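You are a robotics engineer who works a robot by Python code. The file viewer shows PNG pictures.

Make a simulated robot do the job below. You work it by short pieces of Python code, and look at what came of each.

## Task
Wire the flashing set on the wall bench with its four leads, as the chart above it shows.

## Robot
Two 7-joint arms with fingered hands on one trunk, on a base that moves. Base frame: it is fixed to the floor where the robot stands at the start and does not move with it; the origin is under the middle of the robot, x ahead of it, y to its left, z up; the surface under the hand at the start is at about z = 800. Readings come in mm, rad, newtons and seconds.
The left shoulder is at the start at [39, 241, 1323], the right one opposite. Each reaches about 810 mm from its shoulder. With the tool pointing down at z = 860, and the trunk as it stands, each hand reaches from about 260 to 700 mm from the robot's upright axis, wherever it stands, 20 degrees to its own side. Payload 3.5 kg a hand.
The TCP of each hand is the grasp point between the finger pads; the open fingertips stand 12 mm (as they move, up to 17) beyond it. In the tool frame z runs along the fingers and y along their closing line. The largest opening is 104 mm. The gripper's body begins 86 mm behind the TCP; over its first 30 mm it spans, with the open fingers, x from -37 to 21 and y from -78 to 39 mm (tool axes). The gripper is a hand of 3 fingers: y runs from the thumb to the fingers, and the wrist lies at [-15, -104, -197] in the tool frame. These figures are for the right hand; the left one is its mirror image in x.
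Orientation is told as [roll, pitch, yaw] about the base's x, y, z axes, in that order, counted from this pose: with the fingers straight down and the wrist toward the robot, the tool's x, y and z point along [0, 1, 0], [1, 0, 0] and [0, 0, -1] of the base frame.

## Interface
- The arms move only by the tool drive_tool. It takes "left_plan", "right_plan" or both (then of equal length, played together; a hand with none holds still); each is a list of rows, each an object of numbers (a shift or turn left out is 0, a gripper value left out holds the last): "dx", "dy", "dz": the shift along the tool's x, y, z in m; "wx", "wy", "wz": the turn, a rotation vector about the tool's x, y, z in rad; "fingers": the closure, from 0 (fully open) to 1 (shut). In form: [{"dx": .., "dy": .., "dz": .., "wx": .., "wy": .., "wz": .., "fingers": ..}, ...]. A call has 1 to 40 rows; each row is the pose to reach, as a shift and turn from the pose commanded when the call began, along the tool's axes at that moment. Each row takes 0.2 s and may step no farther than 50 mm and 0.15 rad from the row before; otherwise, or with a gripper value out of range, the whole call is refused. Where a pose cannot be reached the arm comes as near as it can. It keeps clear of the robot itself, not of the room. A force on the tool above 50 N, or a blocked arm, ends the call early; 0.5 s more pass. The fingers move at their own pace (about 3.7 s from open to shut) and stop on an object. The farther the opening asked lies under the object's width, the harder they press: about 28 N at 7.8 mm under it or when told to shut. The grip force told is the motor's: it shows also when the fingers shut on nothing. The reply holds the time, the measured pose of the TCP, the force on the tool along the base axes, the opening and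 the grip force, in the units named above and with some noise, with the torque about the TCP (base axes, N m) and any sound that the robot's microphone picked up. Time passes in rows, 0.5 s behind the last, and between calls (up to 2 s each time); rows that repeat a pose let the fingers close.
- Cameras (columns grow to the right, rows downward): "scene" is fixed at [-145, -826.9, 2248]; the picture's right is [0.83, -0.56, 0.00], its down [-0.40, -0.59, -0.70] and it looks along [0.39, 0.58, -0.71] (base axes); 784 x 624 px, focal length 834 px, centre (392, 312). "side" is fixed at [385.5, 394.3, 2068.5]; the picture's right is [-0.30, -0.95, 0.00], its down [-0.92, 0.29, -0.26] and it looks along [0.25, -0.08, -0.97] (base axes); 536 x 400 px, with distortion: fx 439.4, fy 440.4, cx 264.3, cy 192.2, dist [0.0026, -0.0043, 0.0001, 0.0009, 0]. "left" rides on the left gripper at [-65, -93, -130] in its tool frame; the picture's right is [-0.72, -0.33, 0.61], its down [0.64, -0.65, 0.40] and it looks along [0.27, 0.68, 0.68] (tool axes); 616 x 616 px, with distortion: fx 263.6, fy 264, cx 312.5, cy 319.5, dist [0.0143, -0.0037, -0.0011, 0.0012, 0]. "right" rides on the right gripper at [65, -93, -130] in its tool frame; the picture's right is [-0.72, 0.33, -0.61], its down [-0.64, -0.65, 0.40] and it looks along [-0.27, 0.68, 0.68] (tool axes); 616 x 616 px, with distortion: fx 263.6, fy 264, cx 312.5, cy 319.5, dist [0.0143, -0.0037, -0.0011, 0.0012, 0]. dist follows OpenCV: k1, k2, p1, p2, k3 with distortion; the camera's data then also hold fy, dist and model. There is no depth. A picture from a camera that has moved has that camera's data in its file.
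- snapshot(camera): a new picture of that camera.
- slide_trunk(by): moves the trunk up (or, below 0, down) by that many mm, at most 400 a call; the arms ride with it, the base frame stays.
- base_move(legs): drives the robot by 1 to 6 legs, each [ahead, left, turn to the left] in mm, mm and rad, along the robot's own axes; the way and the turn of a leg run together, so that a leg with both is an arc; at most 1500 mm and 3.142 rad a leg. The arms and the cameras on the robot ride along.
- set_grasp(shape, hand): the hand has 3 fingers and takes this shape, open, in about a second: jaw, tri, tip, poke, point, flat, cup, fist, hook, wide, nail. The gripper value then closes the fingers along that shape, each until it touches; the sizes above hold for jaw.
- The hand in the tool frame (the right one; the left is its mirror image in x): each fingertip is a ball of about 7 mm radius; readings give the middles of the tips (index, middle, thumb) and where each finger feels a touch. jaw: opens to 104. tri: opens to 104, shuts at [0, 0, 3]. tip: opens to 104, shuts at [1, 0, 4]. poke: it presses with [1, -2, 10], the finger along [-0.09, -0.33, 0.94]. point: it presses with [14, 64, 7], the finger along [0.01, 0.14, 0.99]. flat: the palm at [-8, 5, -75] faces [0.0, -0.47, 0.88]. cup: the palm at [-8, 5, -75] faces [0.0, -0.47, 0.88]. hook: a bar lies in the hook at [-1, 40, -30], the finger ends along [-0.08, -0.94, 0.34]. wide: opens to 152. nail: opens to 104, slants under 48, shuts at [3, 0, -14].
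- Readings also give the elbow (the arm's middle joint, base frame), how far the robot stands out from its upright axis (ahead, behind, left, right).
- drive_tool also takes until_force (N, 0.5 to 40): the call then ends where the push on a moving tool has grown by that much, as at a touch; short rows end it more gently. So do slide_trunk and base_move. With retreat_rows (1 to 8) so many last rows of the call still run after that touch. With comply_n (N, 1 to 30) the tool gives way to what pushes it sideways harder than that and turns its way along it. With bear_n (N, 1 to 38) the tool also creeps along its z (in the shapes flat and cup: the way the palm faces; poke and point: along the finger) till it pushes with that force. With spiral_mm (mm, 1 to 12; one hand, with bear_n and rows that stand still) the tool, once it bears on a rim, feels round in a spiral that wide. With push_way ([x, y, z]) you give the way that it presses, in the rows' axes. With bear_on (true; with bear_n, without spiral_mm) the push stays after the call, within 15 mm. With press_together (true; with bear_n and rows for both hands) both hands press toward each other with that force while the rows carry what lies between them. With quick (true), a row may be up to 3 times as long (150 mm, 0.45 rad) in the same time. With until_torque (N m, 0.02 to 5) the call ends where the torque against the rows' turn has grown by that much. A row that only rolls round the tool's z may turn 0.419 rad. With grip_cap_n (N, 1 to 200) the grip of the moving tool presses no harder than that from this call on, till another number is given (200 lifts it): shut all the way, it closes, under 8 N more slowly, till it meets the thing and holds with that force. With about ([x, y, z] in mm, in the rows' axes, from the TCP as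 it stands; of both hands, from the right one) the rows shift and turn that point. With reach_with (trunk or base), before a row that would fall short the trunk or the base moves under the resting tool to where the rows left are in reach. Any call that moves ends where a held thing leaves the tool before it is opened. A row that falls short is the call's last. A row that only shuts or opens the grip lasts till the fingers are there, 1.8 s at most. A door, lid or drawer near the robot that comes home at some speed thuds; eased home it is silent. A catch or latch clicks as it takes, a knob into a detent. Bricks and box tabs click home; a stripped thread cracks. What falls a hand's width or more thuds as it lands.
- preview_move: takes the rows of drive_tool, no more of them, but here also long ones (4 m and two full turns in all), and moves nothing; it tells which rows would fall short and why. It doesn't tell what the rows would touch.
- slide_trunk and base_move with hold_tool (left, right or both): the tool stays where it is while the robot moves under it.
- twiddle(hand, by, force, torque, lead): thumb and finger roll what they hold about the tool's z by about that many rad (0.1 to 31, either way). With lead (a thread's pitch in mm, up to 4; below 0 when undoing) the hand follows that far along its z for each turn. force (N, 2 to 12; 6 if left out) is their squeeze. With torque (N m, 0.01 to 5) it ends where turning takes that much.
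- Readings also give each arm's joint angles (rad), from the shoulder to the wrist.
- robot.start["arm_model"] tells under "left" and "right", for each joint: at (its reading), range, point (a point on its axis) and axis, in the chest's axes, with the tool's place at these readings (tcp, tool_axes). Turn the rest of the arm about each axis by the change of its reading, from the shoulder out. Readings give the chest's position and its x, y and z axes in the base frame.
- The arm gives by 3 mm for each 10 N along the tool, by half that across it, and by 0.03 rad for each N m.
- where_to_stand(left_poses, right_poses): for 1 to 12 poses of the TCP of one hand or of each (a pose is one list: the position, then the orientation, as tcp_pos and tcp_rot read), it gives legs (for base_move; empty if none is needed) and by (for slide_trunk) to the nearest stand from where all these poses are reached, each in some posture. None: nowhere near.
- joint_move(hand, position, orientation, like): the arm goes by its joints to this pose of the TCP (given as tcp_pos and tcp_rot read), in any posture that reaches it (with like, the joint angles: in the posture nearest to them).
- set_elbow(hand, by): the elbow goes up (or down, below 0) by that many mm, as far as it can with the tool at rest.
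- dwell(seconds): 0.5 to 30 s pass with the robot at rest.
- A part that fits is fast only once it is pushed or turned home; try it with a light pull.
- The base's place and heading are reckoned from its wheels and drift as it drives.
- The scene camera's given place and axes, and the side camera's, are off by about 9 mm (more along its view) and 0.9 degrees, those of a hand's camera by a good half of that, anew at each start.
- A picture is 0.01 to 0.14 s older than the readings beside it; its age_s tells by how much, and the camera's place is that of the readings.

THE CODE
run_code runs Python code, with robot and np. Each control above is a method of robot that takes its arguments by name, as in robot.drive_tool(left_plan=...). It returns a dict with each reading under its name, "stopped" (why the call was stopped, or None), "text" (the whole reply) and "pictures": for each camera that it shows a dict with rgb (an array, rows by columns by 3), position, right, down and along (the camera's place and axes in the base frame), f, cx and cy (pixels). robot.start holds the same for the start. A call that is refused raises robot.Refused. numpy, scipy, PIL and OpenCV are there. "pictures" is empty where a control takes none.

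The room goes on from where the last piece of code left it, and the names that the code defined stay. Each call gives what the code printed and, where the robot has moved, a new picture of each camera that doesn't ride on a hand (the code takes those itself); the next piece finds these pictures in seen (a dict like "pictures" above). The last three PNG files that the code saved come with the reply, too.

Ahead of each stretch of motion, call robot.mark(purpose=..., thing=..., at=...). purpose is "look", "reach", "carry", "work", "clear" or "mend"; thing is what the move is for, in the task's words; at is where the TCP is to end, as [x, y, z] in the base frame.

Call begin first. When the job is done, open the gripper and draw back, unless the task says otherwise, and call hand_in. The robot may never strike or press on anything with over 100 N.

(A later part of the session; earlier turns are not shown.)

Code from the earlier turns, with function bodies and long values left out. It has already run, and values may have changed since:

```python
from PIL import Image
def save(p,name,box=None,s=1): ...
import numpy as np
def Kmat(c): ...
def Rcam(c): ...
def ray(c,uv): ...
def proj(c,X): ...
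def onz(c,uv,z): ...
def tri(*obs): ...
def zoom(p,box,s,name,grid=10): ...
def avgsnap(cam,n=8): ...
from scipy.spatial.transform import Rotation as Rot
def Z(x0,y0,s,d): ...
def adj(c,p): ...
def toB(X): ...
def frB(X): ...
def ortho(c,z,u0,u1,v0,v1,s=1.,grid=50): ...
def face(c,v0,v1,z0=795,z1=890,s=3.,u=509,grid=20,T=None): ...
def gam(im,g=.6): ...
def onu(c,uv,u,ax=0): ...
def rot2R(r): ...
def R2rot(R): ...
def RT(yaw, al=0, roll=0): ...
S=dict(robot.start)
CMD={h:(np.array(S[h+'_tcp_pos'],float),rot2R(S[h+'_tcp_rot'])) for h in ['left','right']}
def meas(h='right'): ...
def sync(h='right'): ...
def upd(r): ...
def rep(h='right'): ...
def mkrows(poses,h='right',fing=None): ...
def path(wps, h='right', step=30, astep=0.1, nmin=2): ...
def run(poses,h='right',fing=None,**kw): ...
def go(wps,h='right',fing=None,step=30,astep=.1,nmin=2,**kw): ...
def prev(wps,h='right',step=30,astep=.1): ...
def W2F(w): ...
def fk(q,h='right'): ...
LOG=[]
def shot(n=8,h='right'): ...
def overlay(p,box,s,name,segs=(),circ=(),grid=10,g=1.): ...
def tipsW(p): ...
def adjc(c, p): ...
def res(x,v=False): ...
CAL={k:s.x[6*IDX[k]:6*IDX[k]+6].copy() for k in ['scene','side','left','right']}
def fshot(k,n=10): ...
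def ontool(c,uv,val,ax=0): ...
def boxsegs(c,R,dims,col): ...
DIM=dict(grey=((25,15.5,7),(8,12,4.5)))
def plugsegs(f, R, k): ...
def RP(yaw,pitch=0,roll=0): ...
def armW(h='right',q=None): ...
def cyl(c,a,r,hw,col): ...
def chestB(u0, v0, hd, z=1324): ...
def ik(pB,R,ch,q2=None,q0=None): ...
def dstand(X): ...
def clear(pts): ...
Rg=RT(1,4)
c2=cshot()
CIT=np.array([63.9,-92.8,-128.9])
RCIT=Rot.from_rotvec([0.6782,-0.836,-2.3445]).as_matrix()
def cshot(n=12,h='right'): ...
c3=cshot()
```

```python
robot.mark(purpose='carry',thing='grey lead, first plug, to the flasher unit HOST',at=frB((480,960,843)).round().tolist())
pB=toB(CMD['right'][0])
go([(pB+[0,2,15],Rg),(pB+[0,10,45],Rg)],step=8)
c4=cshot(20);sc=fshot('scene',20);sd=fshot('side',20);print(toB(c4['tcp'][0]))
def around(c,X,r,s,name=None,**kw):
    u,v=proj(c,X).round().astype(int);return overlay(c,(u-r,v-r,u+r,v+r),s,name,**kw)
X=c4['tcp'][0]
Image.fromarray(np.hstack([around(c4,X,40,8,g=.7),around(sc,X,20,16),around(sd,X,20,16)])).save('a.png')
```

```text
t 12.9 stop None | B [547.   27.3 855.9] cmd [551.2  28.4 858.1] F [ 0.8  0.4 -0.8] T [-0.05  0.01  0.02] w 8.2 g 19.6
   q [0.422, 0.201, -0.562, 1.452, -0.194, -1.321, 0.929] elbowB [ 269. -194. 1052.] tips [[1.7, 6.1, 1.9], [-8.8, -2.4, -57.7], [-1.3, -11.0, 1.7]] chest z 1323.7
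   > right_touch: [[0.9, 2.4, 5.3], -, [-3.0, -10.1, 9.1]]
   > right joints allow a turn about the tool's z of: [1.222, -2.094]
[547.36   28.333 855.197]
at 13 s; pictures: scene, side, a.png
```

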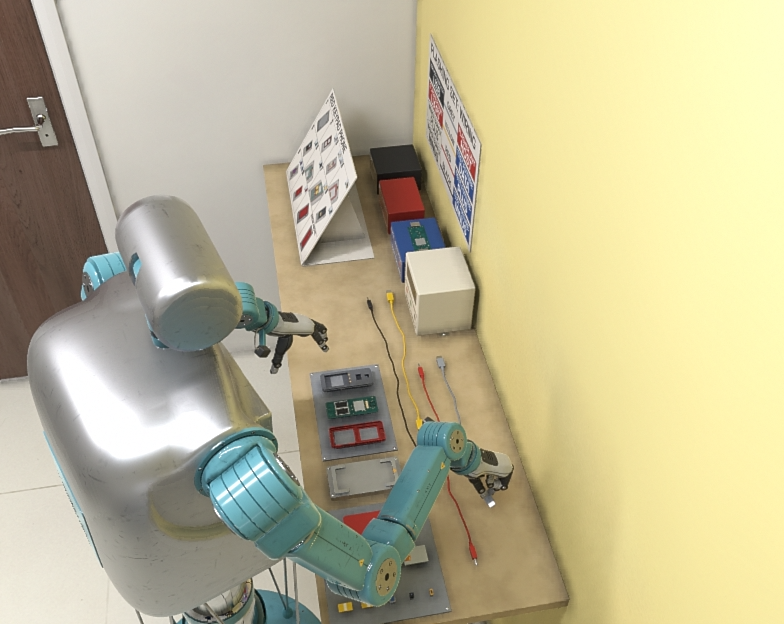

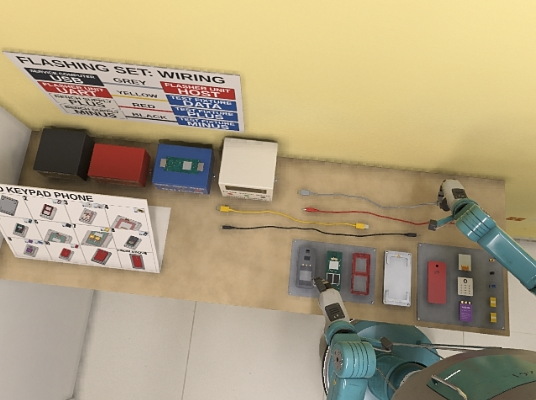

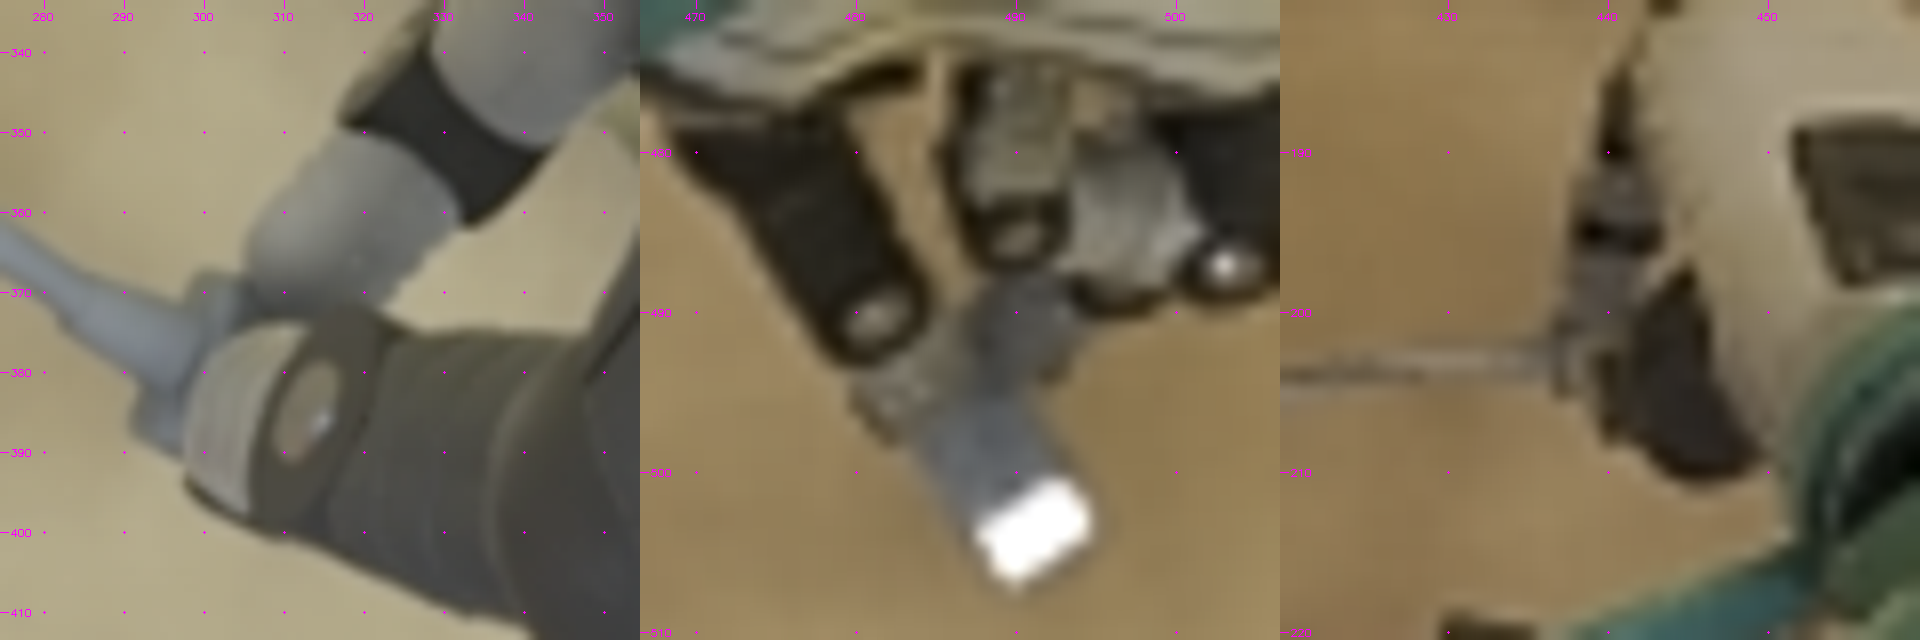

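```python
robot.mark(purpose='mend',thing='grey lead, first plug: lay it back and grip it with the nails',at=frB((550,20,814)).round().tolist())
go([((551,21,830),Rg),((551,20,815),Rg)],step=7)
run([CMD['right']]*2,fing=W2F(26))
go([((550,20,838),Rg)],step=10)
upd(robot.set_grasp(shape='nail',hand='right'));rep()
go([((550,20,825),Rg)],step=3,fing=W2F(27),nmin=14)
c5=cshot(20);sc=fshot('scene',20);sd=fshot('side',20);X=c5['tcp'][0];print(toB(X))
Image.fromarray(np.hstack([around(c5,X,60,6,g=.7,circ=tipsW(c5)),around(sc,X,30,12,circ=tipsW(c5))])).save('a.png')
```

```text
t 15.0 stop None | B [549.4  20.4 816.5] cmd [551.  20. 815.] F [-2.7 -0.8  9.8] T [-0.05  0.15 -0.07] w 8.2 g 19.6
   q [0.405, 0.19, -0.565, 1.319, -0.223, -1.185, 0.969] elbowB [ 263. -193. 1054.] tips [[1.7, 6.1, 1.9], [-8.8, -2.4, -57.7], [-1.5, -9.3, 2.3]] chest z 1325.0
   > right_touch: [[0.2, 2.6, 3.9], -, [-1.9, -9.8, 8.8]]
   > right joints allow a turn about the tool's z of: [1.047, -1.92]
t 16.8 stop None | B [550.   20.1 816.2] cmd [551.  20. 815.] F [ 0.3 -0.2  0.5] T [0.03 0.03 0.03] w 27.1 g 0.2
   q [0.407, 0.188, -0.564, 1.319, -0.222, -1.187, 0.967] elbowB [ 263. -193. 1054.] tips [[-0.3, 20.3, 5.1], [-7.7, -3.4, -48.5], [0.4, -21.7, 3.1]] chest z 1324.6
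   > right_mean force: [-0.18, -0.24, 0.57]
   > right joints allow a turn about the tool's z of: [1.047, -1.92]
t 18.1 stop None | B [547.8  18.8 836.2] cmd [550.  20. 838.] F [-0.   0.3 -1.2] T [ 0.01 -0.01 -0.01] w 26.9 g 0.0
   q [0.41, 0.222, -0.583, 1.408, -0.188, -1.26, 0.963] elbowB [ 268. -202. 1054.] tips [[-0.3, 20.3, 5.1], [-7.7, -3.4, -48.5], [0.4, -21.7, 3.1]] chest z 1324.8
   > right joints allow a turn about the tool's z of: [1.222, -2.094]
t 19.0 stop None | B [547.8  18.8 835.9] cmd [550.  20. 838.] F [-0.2 -0.6 -0.5] T [ 0.01  0.02 -0.01] w 99.1 g 0.2
   q [0.41, 0.222, -0.583, 1.407, -0.188, -1.26, 0.963] elbowB [ 268. -202. 1054.] tips [[-0.2, 57.9, 2.5], [-7.7, -3.4, -48.5], [-1.2, -59.5, 1.7]] chest z 1324.8
t 23.6 stop None | B [548.1  19.2 823.2] cmd [550.  20. 825.] F [ 0.5 -0.3 -0.3] T [ 0.04 -0.02 -0.01] w 27.4 g 0.0
   q [0.41, 0.209, -0.586, 1.353, -0.202, -1.215, 0.979] elbowB [ 263. -198. 1053.] tips [[2.0, 20.1, -14.1], [-7.7, -3.4, -48.5], [1.5, -20.4, -15.3]] chest z 1324.8
   > right joints allow a turn about the tool's z of: [1.222, -1.92]
[548.521  20.781 821.989]
at 24 s; pictures: scene, side, a.png
```

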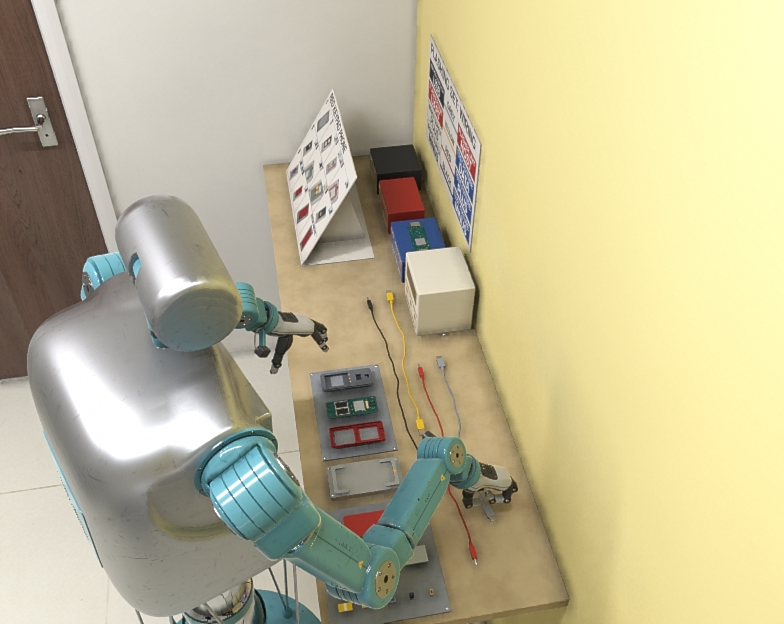

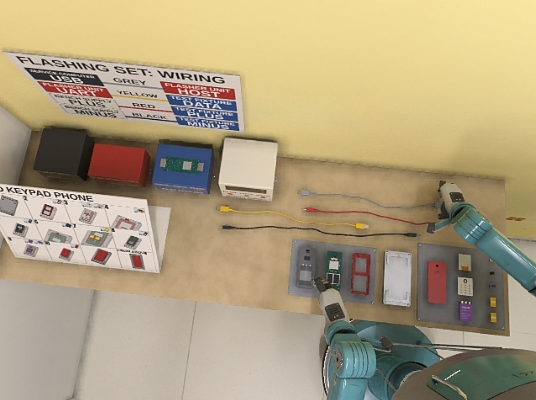

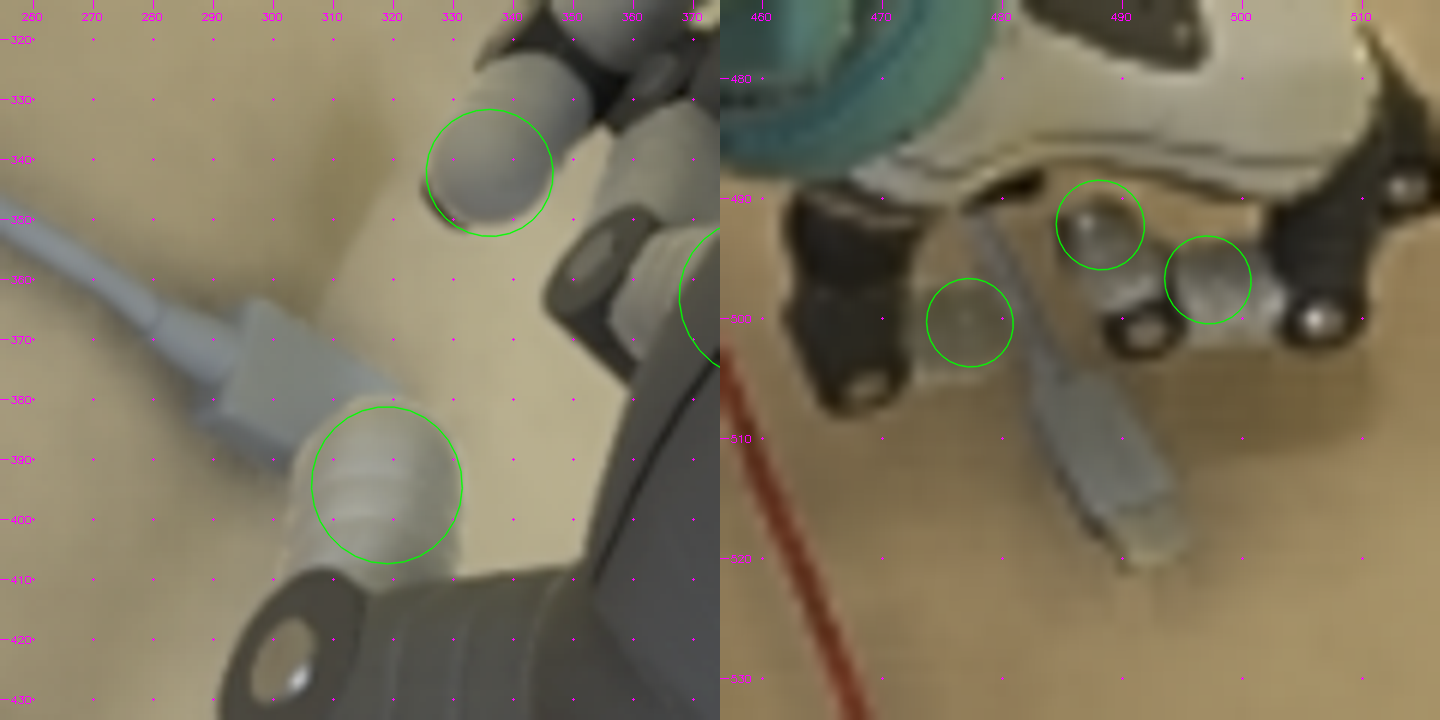

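```python
sync()
DIM['grey']=((24.5,15,7),(8.5,12,4))
for uv in [(297.5,362.0),(290.3,381),(322,378),(305,388.5)]: print(toB(onz(c5,uv,807)))
print(toB(onz(c5,(282.5,366.5),803.5)),toB(onz(sc,(493.3,520.5),805.5)))
f=frB((551.8,.8,803.5));Rp=RP(-81)
Image.fromarray(np.hstack([around(c5,f,45,10,g=.7,segs=plugsegs(f,Rp,'grey')),around(sc,f,25,18,segs=plugsegs(f,Rp,'grey'))])).save('a.png')
save(gam(c5['rgb'],.7),'b.png',(220,240,480,500),4)
```

```text
[556.832  28.851 807.   ]
[541.443  27.262 807.   ]
[561.269   4.85  807.   ]
[544.682  14.589 807.   ]
[548.157  35.723 803.5  ] [554.572  -7.91  805.5  ]
at 24 s; pictures: a.png, b.png
```

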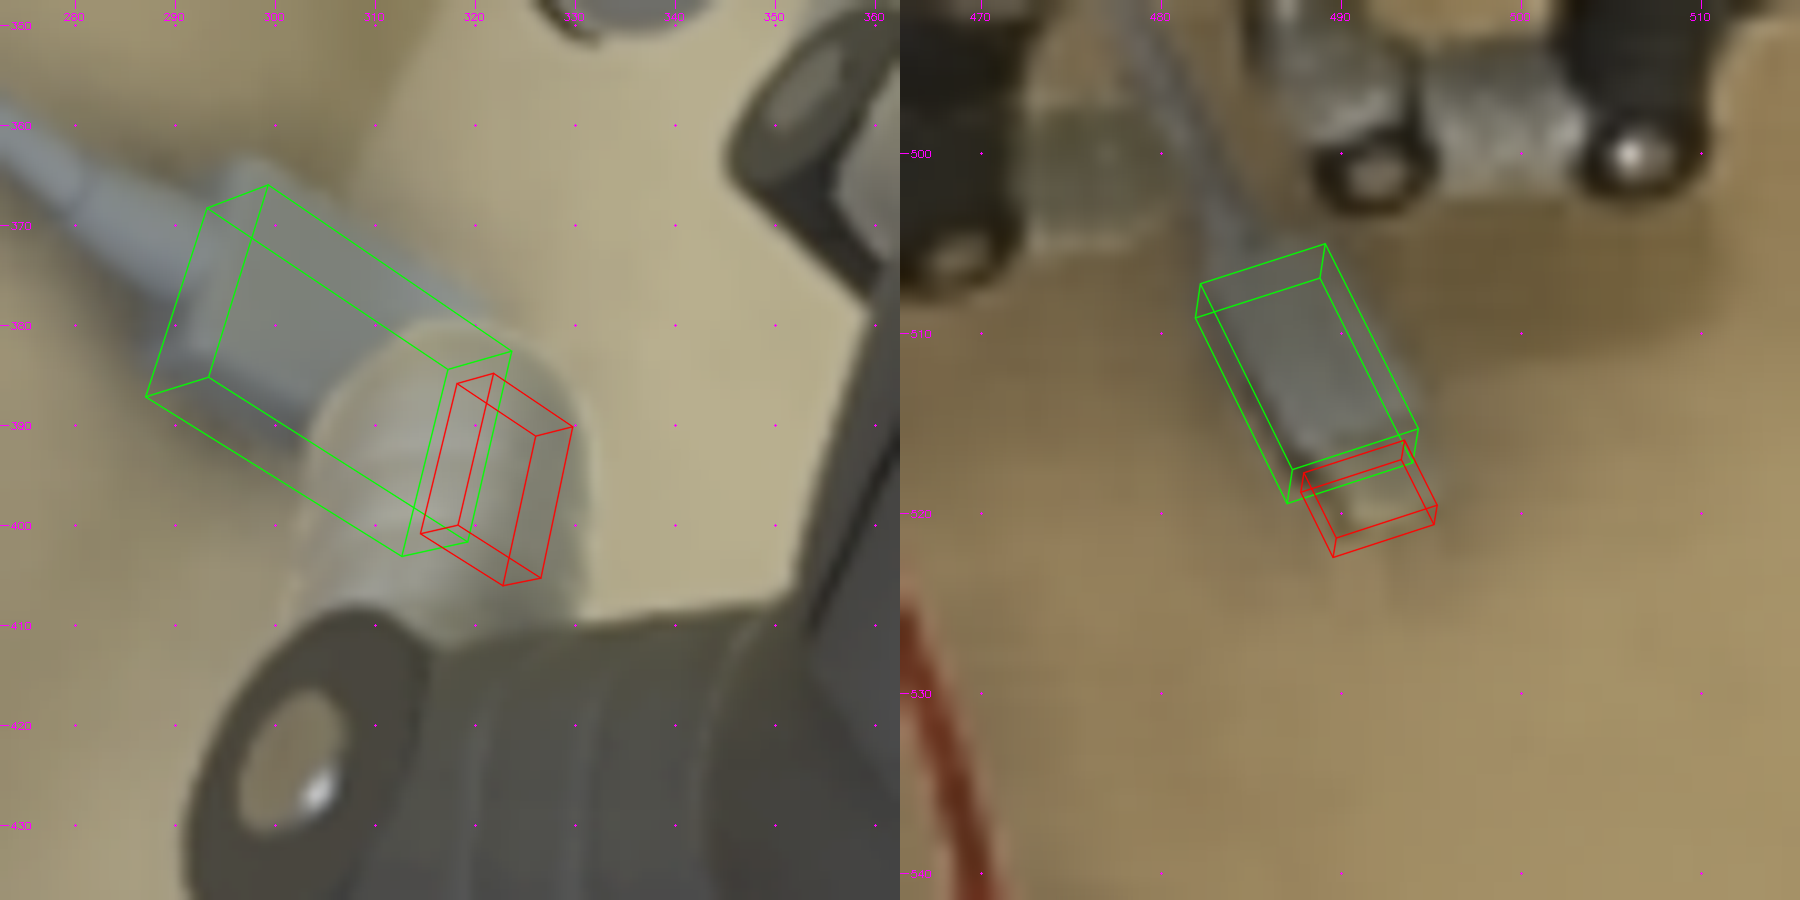

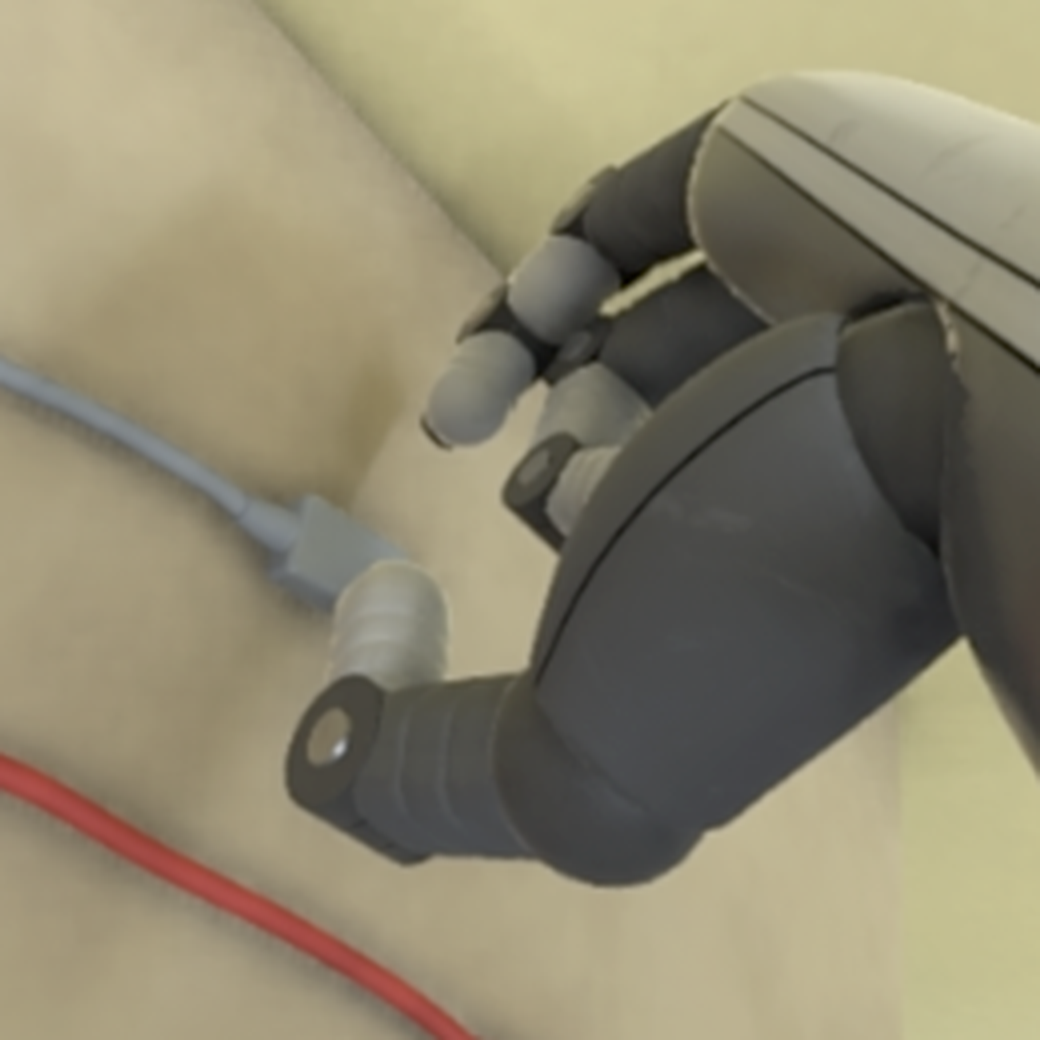

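```python
robot.mark(purpose='reach',thing='grey lead, first plug',at=frB((550,19,794)).round().tolist())
Rg=RT(10,4);PIN=np.array([2.3,0,-11.])
t=np.array([550.3,20.6,804])-toB(Rg@PIN);print(t)
go([(np.r_[t[:2],808],Rg),(np.r_[t[:2],799.5],Rg)],step=7,astep=.06)
go([(np.r_[t[:2],789],Rg)],step=1.2,until_force=2.5)
c6=cshot(12);X=c6['tcp'][0];print(toB(X))
f=frB((553.4,3.2,803.5));Rp=RP(-80)
around(c6,X,60,8,'a.png',g=.7,circ=tipsW(c6),segs=plugsegs(f,Rp,'grey'));
```

```text
[550.832  17.585 793.187]
t 25.1 stop None | B [551.2  18.9 799.1] cmd [550.8  17.6 799.5] F [-0.6 -0.6  0.3] T [-0.02  0.02  0.01] w 27.4 g 0.1
   q [0.407, 0.248, -0.616, 1.286, -0.134, -1.051, 0.878] elbowB [ 274. -209. 1054.] tips [[2.0, 20.1, -14.1], [-7.7, -3.4, -48.5], [1.5, -20.4, -15.3]] chest z 1324.8
   > right joints allow a turn about the tool's z of: [1.222, -1.571]
t 27.3 stop stopped in row 9 (right hand): the force on the tool changed by as much as was asked; the commanded pose now lies on the row's line, as far along as the tool got | B [550.6  19.5 793.1] cmd [550.6  19.5 793.1] F [-1.5  0.2  2. ] T [ 0.03 -0.03  0.03] w 27.0 g 0.0
   q [0.41, 0.237, -0.616, 1.26, -0.145, -1.031, 0.883] elbowB [ 270. -202. 1054.] tips [[2.0, 20.1, -14.1], [-7.7, -3.4, -48.5], [1.5, -20.4, -15.3]] chest z 1324.8
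   > right_touch: [[6.3, 16.1, -7.1], -, -]
   > right joints allow a turn about the tool's z of: [1.047, -1.571]
   > stopped in row 9 (right hand): the force on the tool changed by as much as was asked; the commanded pose now lies on the row's line, as far along as the tool got
[550.704  20.668 792.956]
at 27 s; pictures: scene, side, a.png
```

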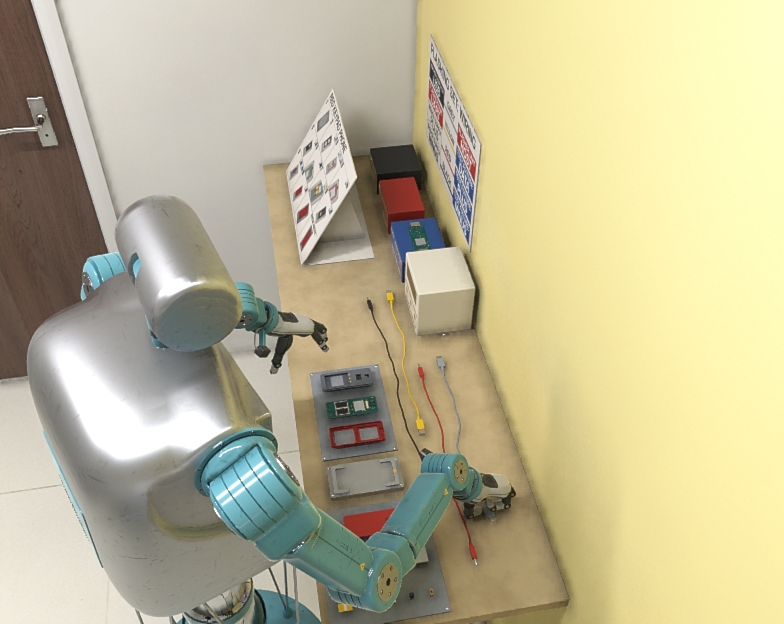

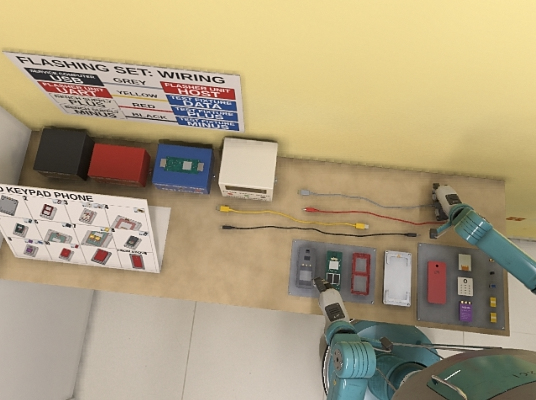

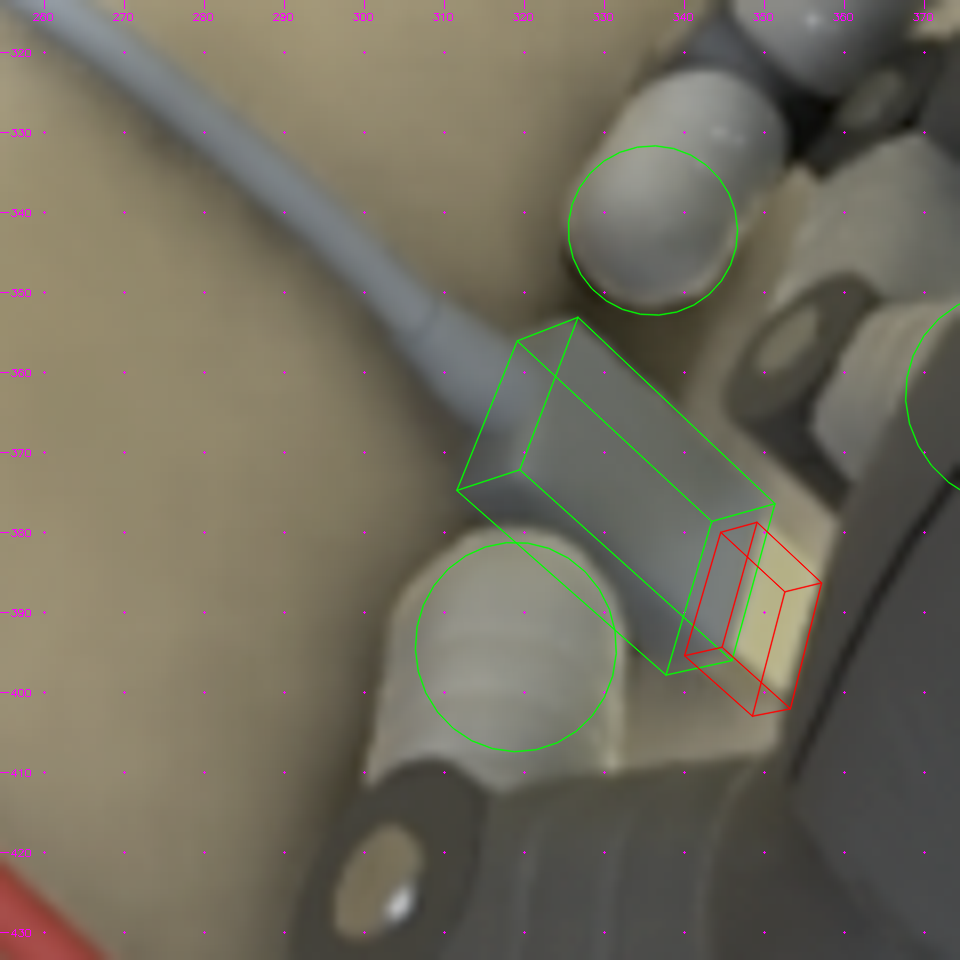

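```python
pB=toB(CMD['right'][0]);Rc=CMD['right'][1]
run([(frB(pB+[0.2,-1,1]),Rc),(frB(pB+[0.4,-2.4,1]),Rc),(frB(pB+[0.4,-2.4,0]),Rc)])
run([CMD['right']]*6,fing=[W2F(27)]*2+[1.0]*4,bear_n=3,grip_cap_n=5)
c7=cshot(12);X=c7['tcp'][0];print(toB(X))
around(c7,X,60,8,'a.png',g=.7,circ=tipsW(c7),segs=plugsegs(f,Rp,'grey'));
```

```text
t 28.2 stop None | B [553.   15.8 794.2] cmd [551.   17.1 793.1] F [0.2 1.5 3.8] T [ 0.03 -0.04  0.01] w 27.1 g 0.1
   q [0.405, 0.248, -0.613, 1.265, -0.138, -1.026, 0.88] elbowB [ 269. -209. 1052.] tips [[2.2, 21.2, -14.0], [-7.7, -3.4, -48.5], [1.5, -20.4, -15.3]] chest z 1324.9
   > right_touch: [[6.4, 16.5, -7.0], -, -]
   > right joints allow a turn about the tool's z of: [1.047, -1.571]
t 30.5 stop None | B [550.   16.9 793.3] cmd [550.   16.9 793.3] F [-0.1 -0.2  3.4] T [ 0.04 -0.04  0.04] w 12.4 g 5.1
   q [0.403, 0.246, -0.613, 1.267, -0.14, -1.028, 0.88] elbowB [ 269. -209. 1052.] tips [[3.4, 11.7, -13.9], [-8.2, -3.6, -56.3], [3.0, -14.9, -15.2]] chest z 1324.9
   > right_mean force: [0.37, 0.07, 2.89]
   > right_touch: [[1.7, 9.1, -10.4], -, [1.7, -8.8, -13.4]]
   > right joints allow a turn about the tool's z of: [1.047, -1.571]
[550.84   15.956 792.868]
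at 31 s; pictures: scene, side, a.png
```

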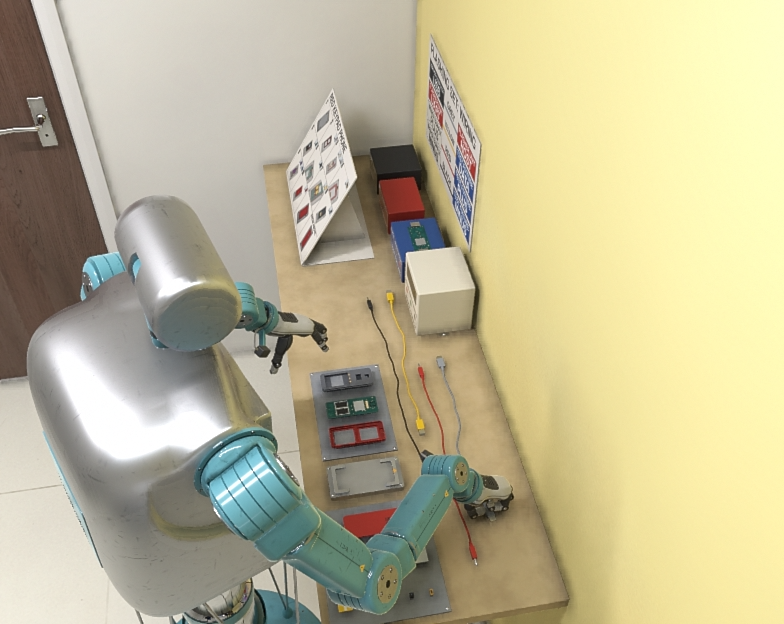

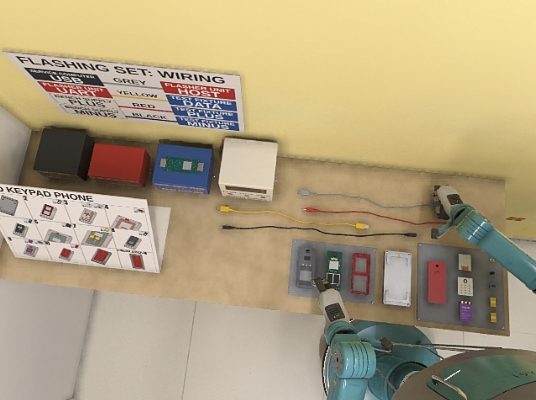

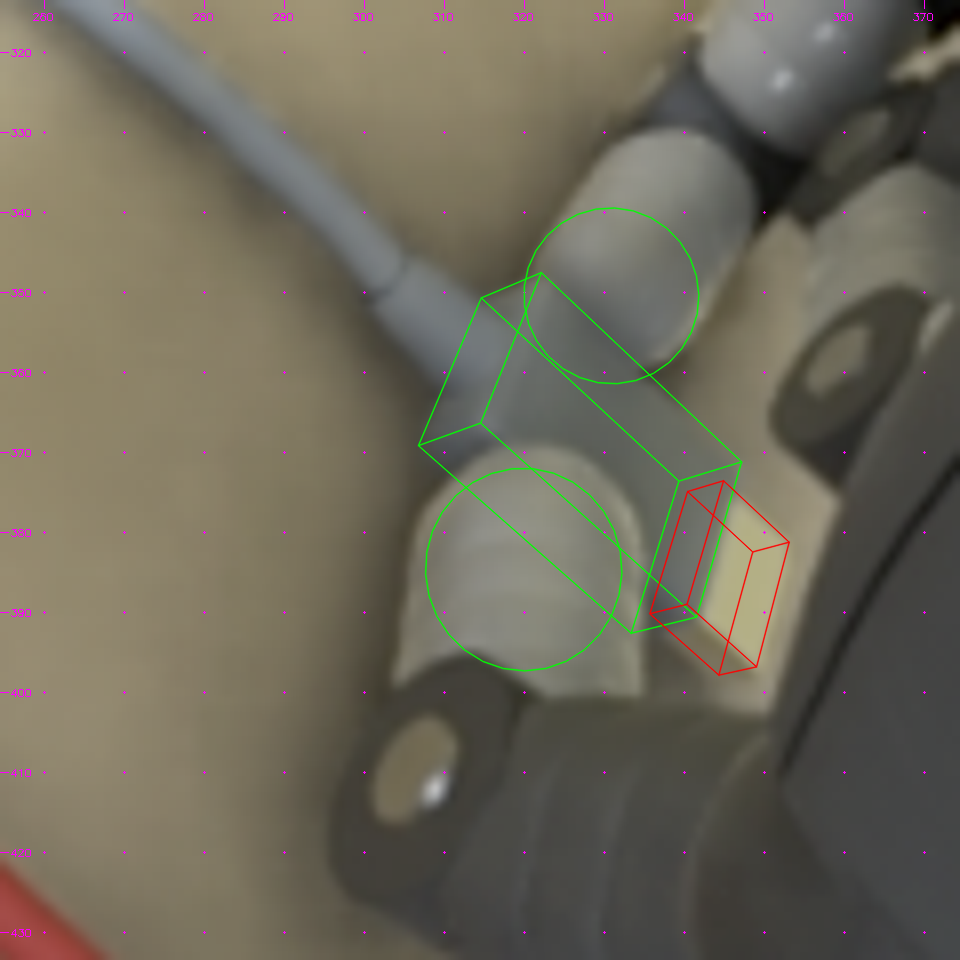

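```python
def intool(c,f,Rp): p,R=c['tcp'];return R.T@(f-p),R.T@Rp
def inworld(c,H): p,R=c['tcp'];return p+R@H[0],R@H[1]
H=intool(c7,f,Rp);print(H)
robot.mark(purpose='carry',thing='grey lead, first plug, to the flasher unit HOST',at=frB((480,960,827)).round().tolist())
pB=toB(CMD['right'][0])
go([(pB+[0,1,15],Rg),(pB+[0,10,50],Rg)],step=8,grip_cap_n=12)
c8=cshot(20);sc=fshot('scene',20);X=c8['tcp'][0];print(toB(X))
sg=plugsegs(*inworld(c8,H),'grey');X=inworld(c8,H)[0]
Image.fromarray(np.hstack([around(c8,X,45,10,g=.7,segs=sg),around(sc,X,25,18,segs=sg)])).save('a.png')
```

```text
(array([-13.714,   0.392,  -9.7  ]), array([[-0.998,  0.003, -0.07 ],
       [ 0.003,  1.   ,  0.004],
       [ 0.07 ,  0.004, -0.998]]))
t 32.6 stop None | B [551.6  24.7 843. ] cmd [550.   26.9 843.3] F [-0.6  0.1 -0.1] T [ 0.   -0.01 -0.03] w 10.4 g 11.8
   q [0.417, 0.26, -0.592, 1.436, -0.103, -1.197, 0.827] elbowB [ 276. -212. 1057.] tips [[3.8, 11.8, -13.6], [-7.8, -2.1, -58.0], [3.0, -14.9, -15.2]] chest z 1324.8
   > right_touch: [[1.5, 7.2, -10.0], -, [1.3, -8.8, -10.6]]
   > right joints allow a turn about the tool's z of: [1.396, -1.92]
[552.153  26.407 841.943]
at 33 s; pictures: scene, side, a.png
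```

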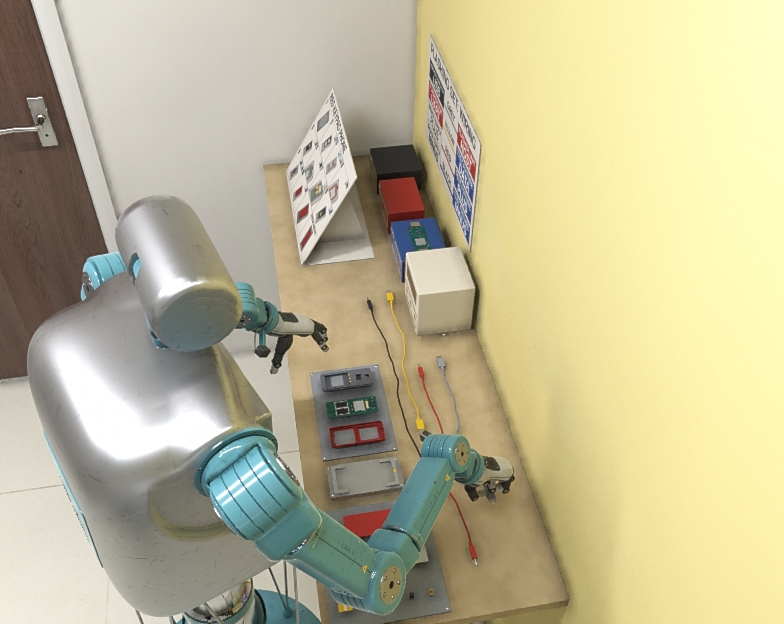

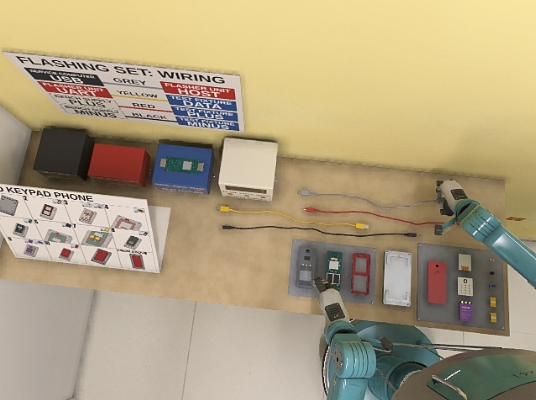

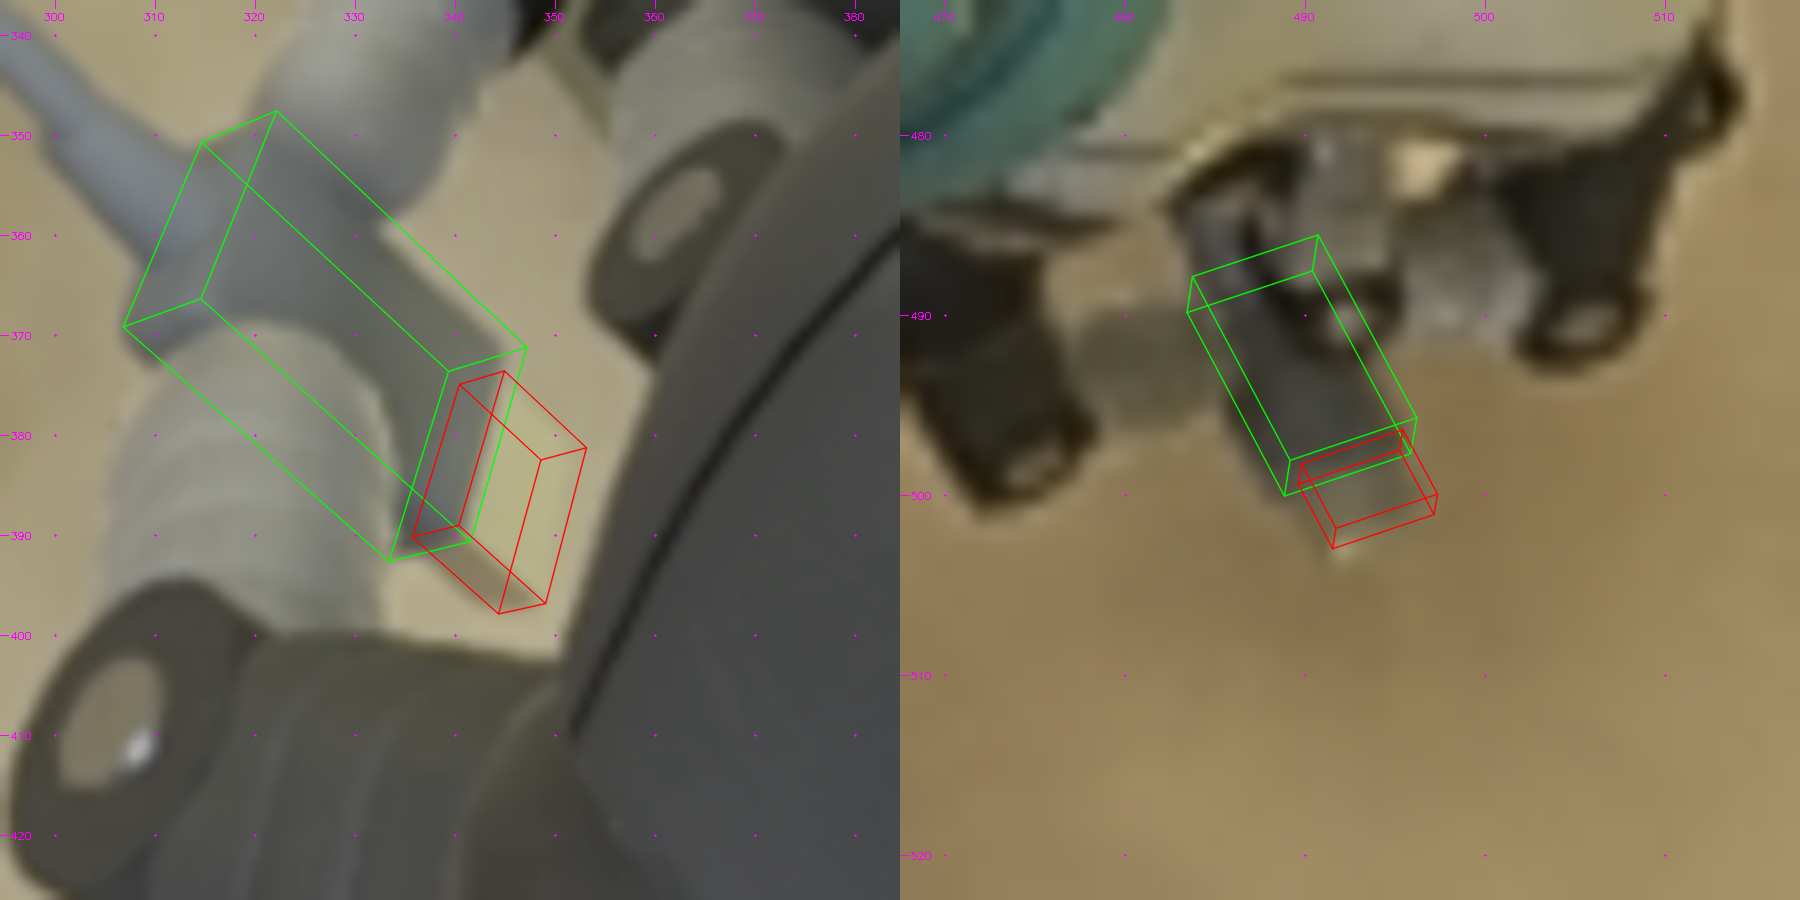

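```python
sc['tcp']=c8['tcp']
Image.fromarray(np.hstack([overlay(c8,(330,295,420,385),10,None,g=.55),overlay(sc,(465,455,525,515),15,None,g=.6,circ=tipsW(c8))])).save('a.png')
for x in (-13,-15,-17,-19,-21): print(x,ontool(sc,(492.3,490.2),x),ontool(sc,(506,490.3),x),'|',ontool(c8,(361.5,358),x+13.5),ontool(c8,(366,328.5),x+15))
```

```text
-13 [-13.     -1.253 -33.999] [-13.     28.883 -18.763] | [  0.5    -3.591 -41.933] [  2.     18.653 -40.901]
-15 [-15.     -2.403 -37.079] [-15.     27.663 -21.879] | [ -1.5    -1.01  -39.426] [  0.     21.94  -38.309]
-17 [-17.     -3.553 -40.16 ] [-17.     26.443 -24.996] | [ -3.5     1.572 -36.918] [ -2.     25.226 -35.716]
-19 [-19.     -4.702 -43.241] [-19.     25.222 -28.112] | [ -5.5     4.154 -34.41 ] [ -4.     28.513 -33.124]
-21 [-21.     -5.852 -46.321] [-21.     24.002 -31.228] | [ -7.5     6.736 -31.903] [ -6.     31.799 -30.531]
at 33 s; pictures: a.png
```

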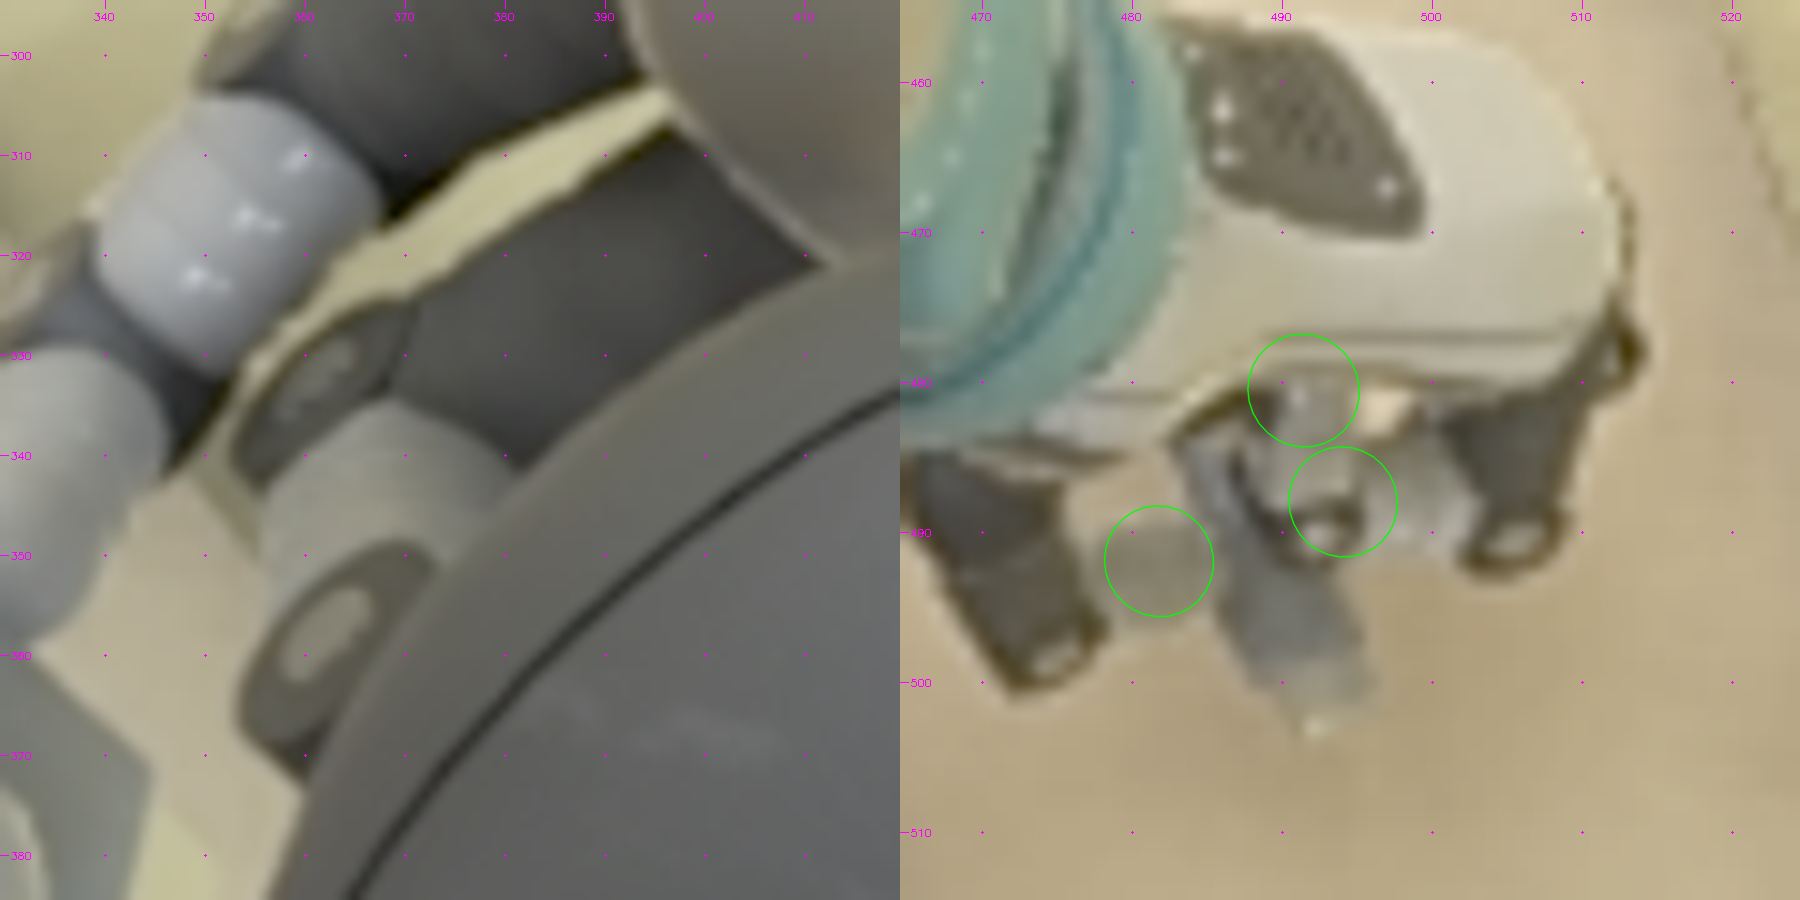

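```python
robot.mark(purpose='mend',thing='grey lead, first plug: grip it farther back so that the knuckle clears the box',at=frB((550,20,793)).round().tolist())
go([((550,19,815),Rg),((550,17,794.5),Rg)],step=8)
run([CMD['right']],fing=W2F(22))
go([((549.3,21,794.5),Rg)],step=3)
c9=cshot(12);X=c9['tcp'][0];print(toB(X))
around(c9,X+[0,0,10],45,10,'a.png',g=.7,circ=tipsW(c9),segs=plugsegs(f,Rp,'grey'));print(intool(c9,f,Rp))
```

```text
t 34.7 stop None | B [550.8  16.  794.4] cmd [550.   17.  794.5] F [-0.5  0.9  1. ] T [-0.04  0.01 -0.02] w 10.4 g 12.0
   q [0.396, 0.241, -0.595, 1.274, -0.143, -1.026, 0.867] elbowB [ 271. -209. 1052.] tips [[3.8, 11.8, -13.6], [-7.8, -2.1, -58.0], [3.0, -14.9, -15.2]] chest z 1324.9
   > right_touch: [[0.2, 6.9, -9.1], -, [1.8, -9.3, -10.8]]
   > right joints allow a turn about the tool's z of: [1.222, -1.571]
t 36.1 stop None | B [550.7  15.9 794.6] cmd [550.   17.  794.5] F [0.4 0.6 0. ] T [ 0.    0.02 -0.01] w 21.9 g 0.0
   q [0.394, 0.241, -0.595, 1.274, -0.143, -1.026, 0.867] elbowB [ 271. -209. 1052.] tips [[4.2, 18.2, -13.4], [-7.8, -2.1, -58.0], [3.0, -18.6, -14.4]] chest z 1324.8
   > right_mean force: [0.38, -0.16, 0.57]
   > right joints allow a turn about the tool's z of: [1.222, -1.571]
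t 37.4 stop None | B [551.9  19.4 794.1] cmd [549.3  21.  794.5] F [-0.   0.1 -0.1] T [ 0.03 -0.01 -0.03] w 22.8 g 0.0
   q [0.403, 0.232, -0.597, 1.262, -0.147, -1.025, 0.869] elbowB [ 266. -205. 1054.] tips [[2.7, 18.8, -13.9], [-7.6, -2.3, -53.5], [3.0, -18.6, -14.4]] chest z 1324.8
   > right joints allow a turn about the tool's z of: [1.047, -1.571]
[551.88   20.326 793.275]
(array([-17.752,  -1.414,  -9.112]), array([[-0.998,  0.002, -0.064],
       [ 0.002,  1.   ,  0.002],
       [ 0.064,  0.002, -0.998]]))
at 37 s; pictures: scene, side, a.png
```

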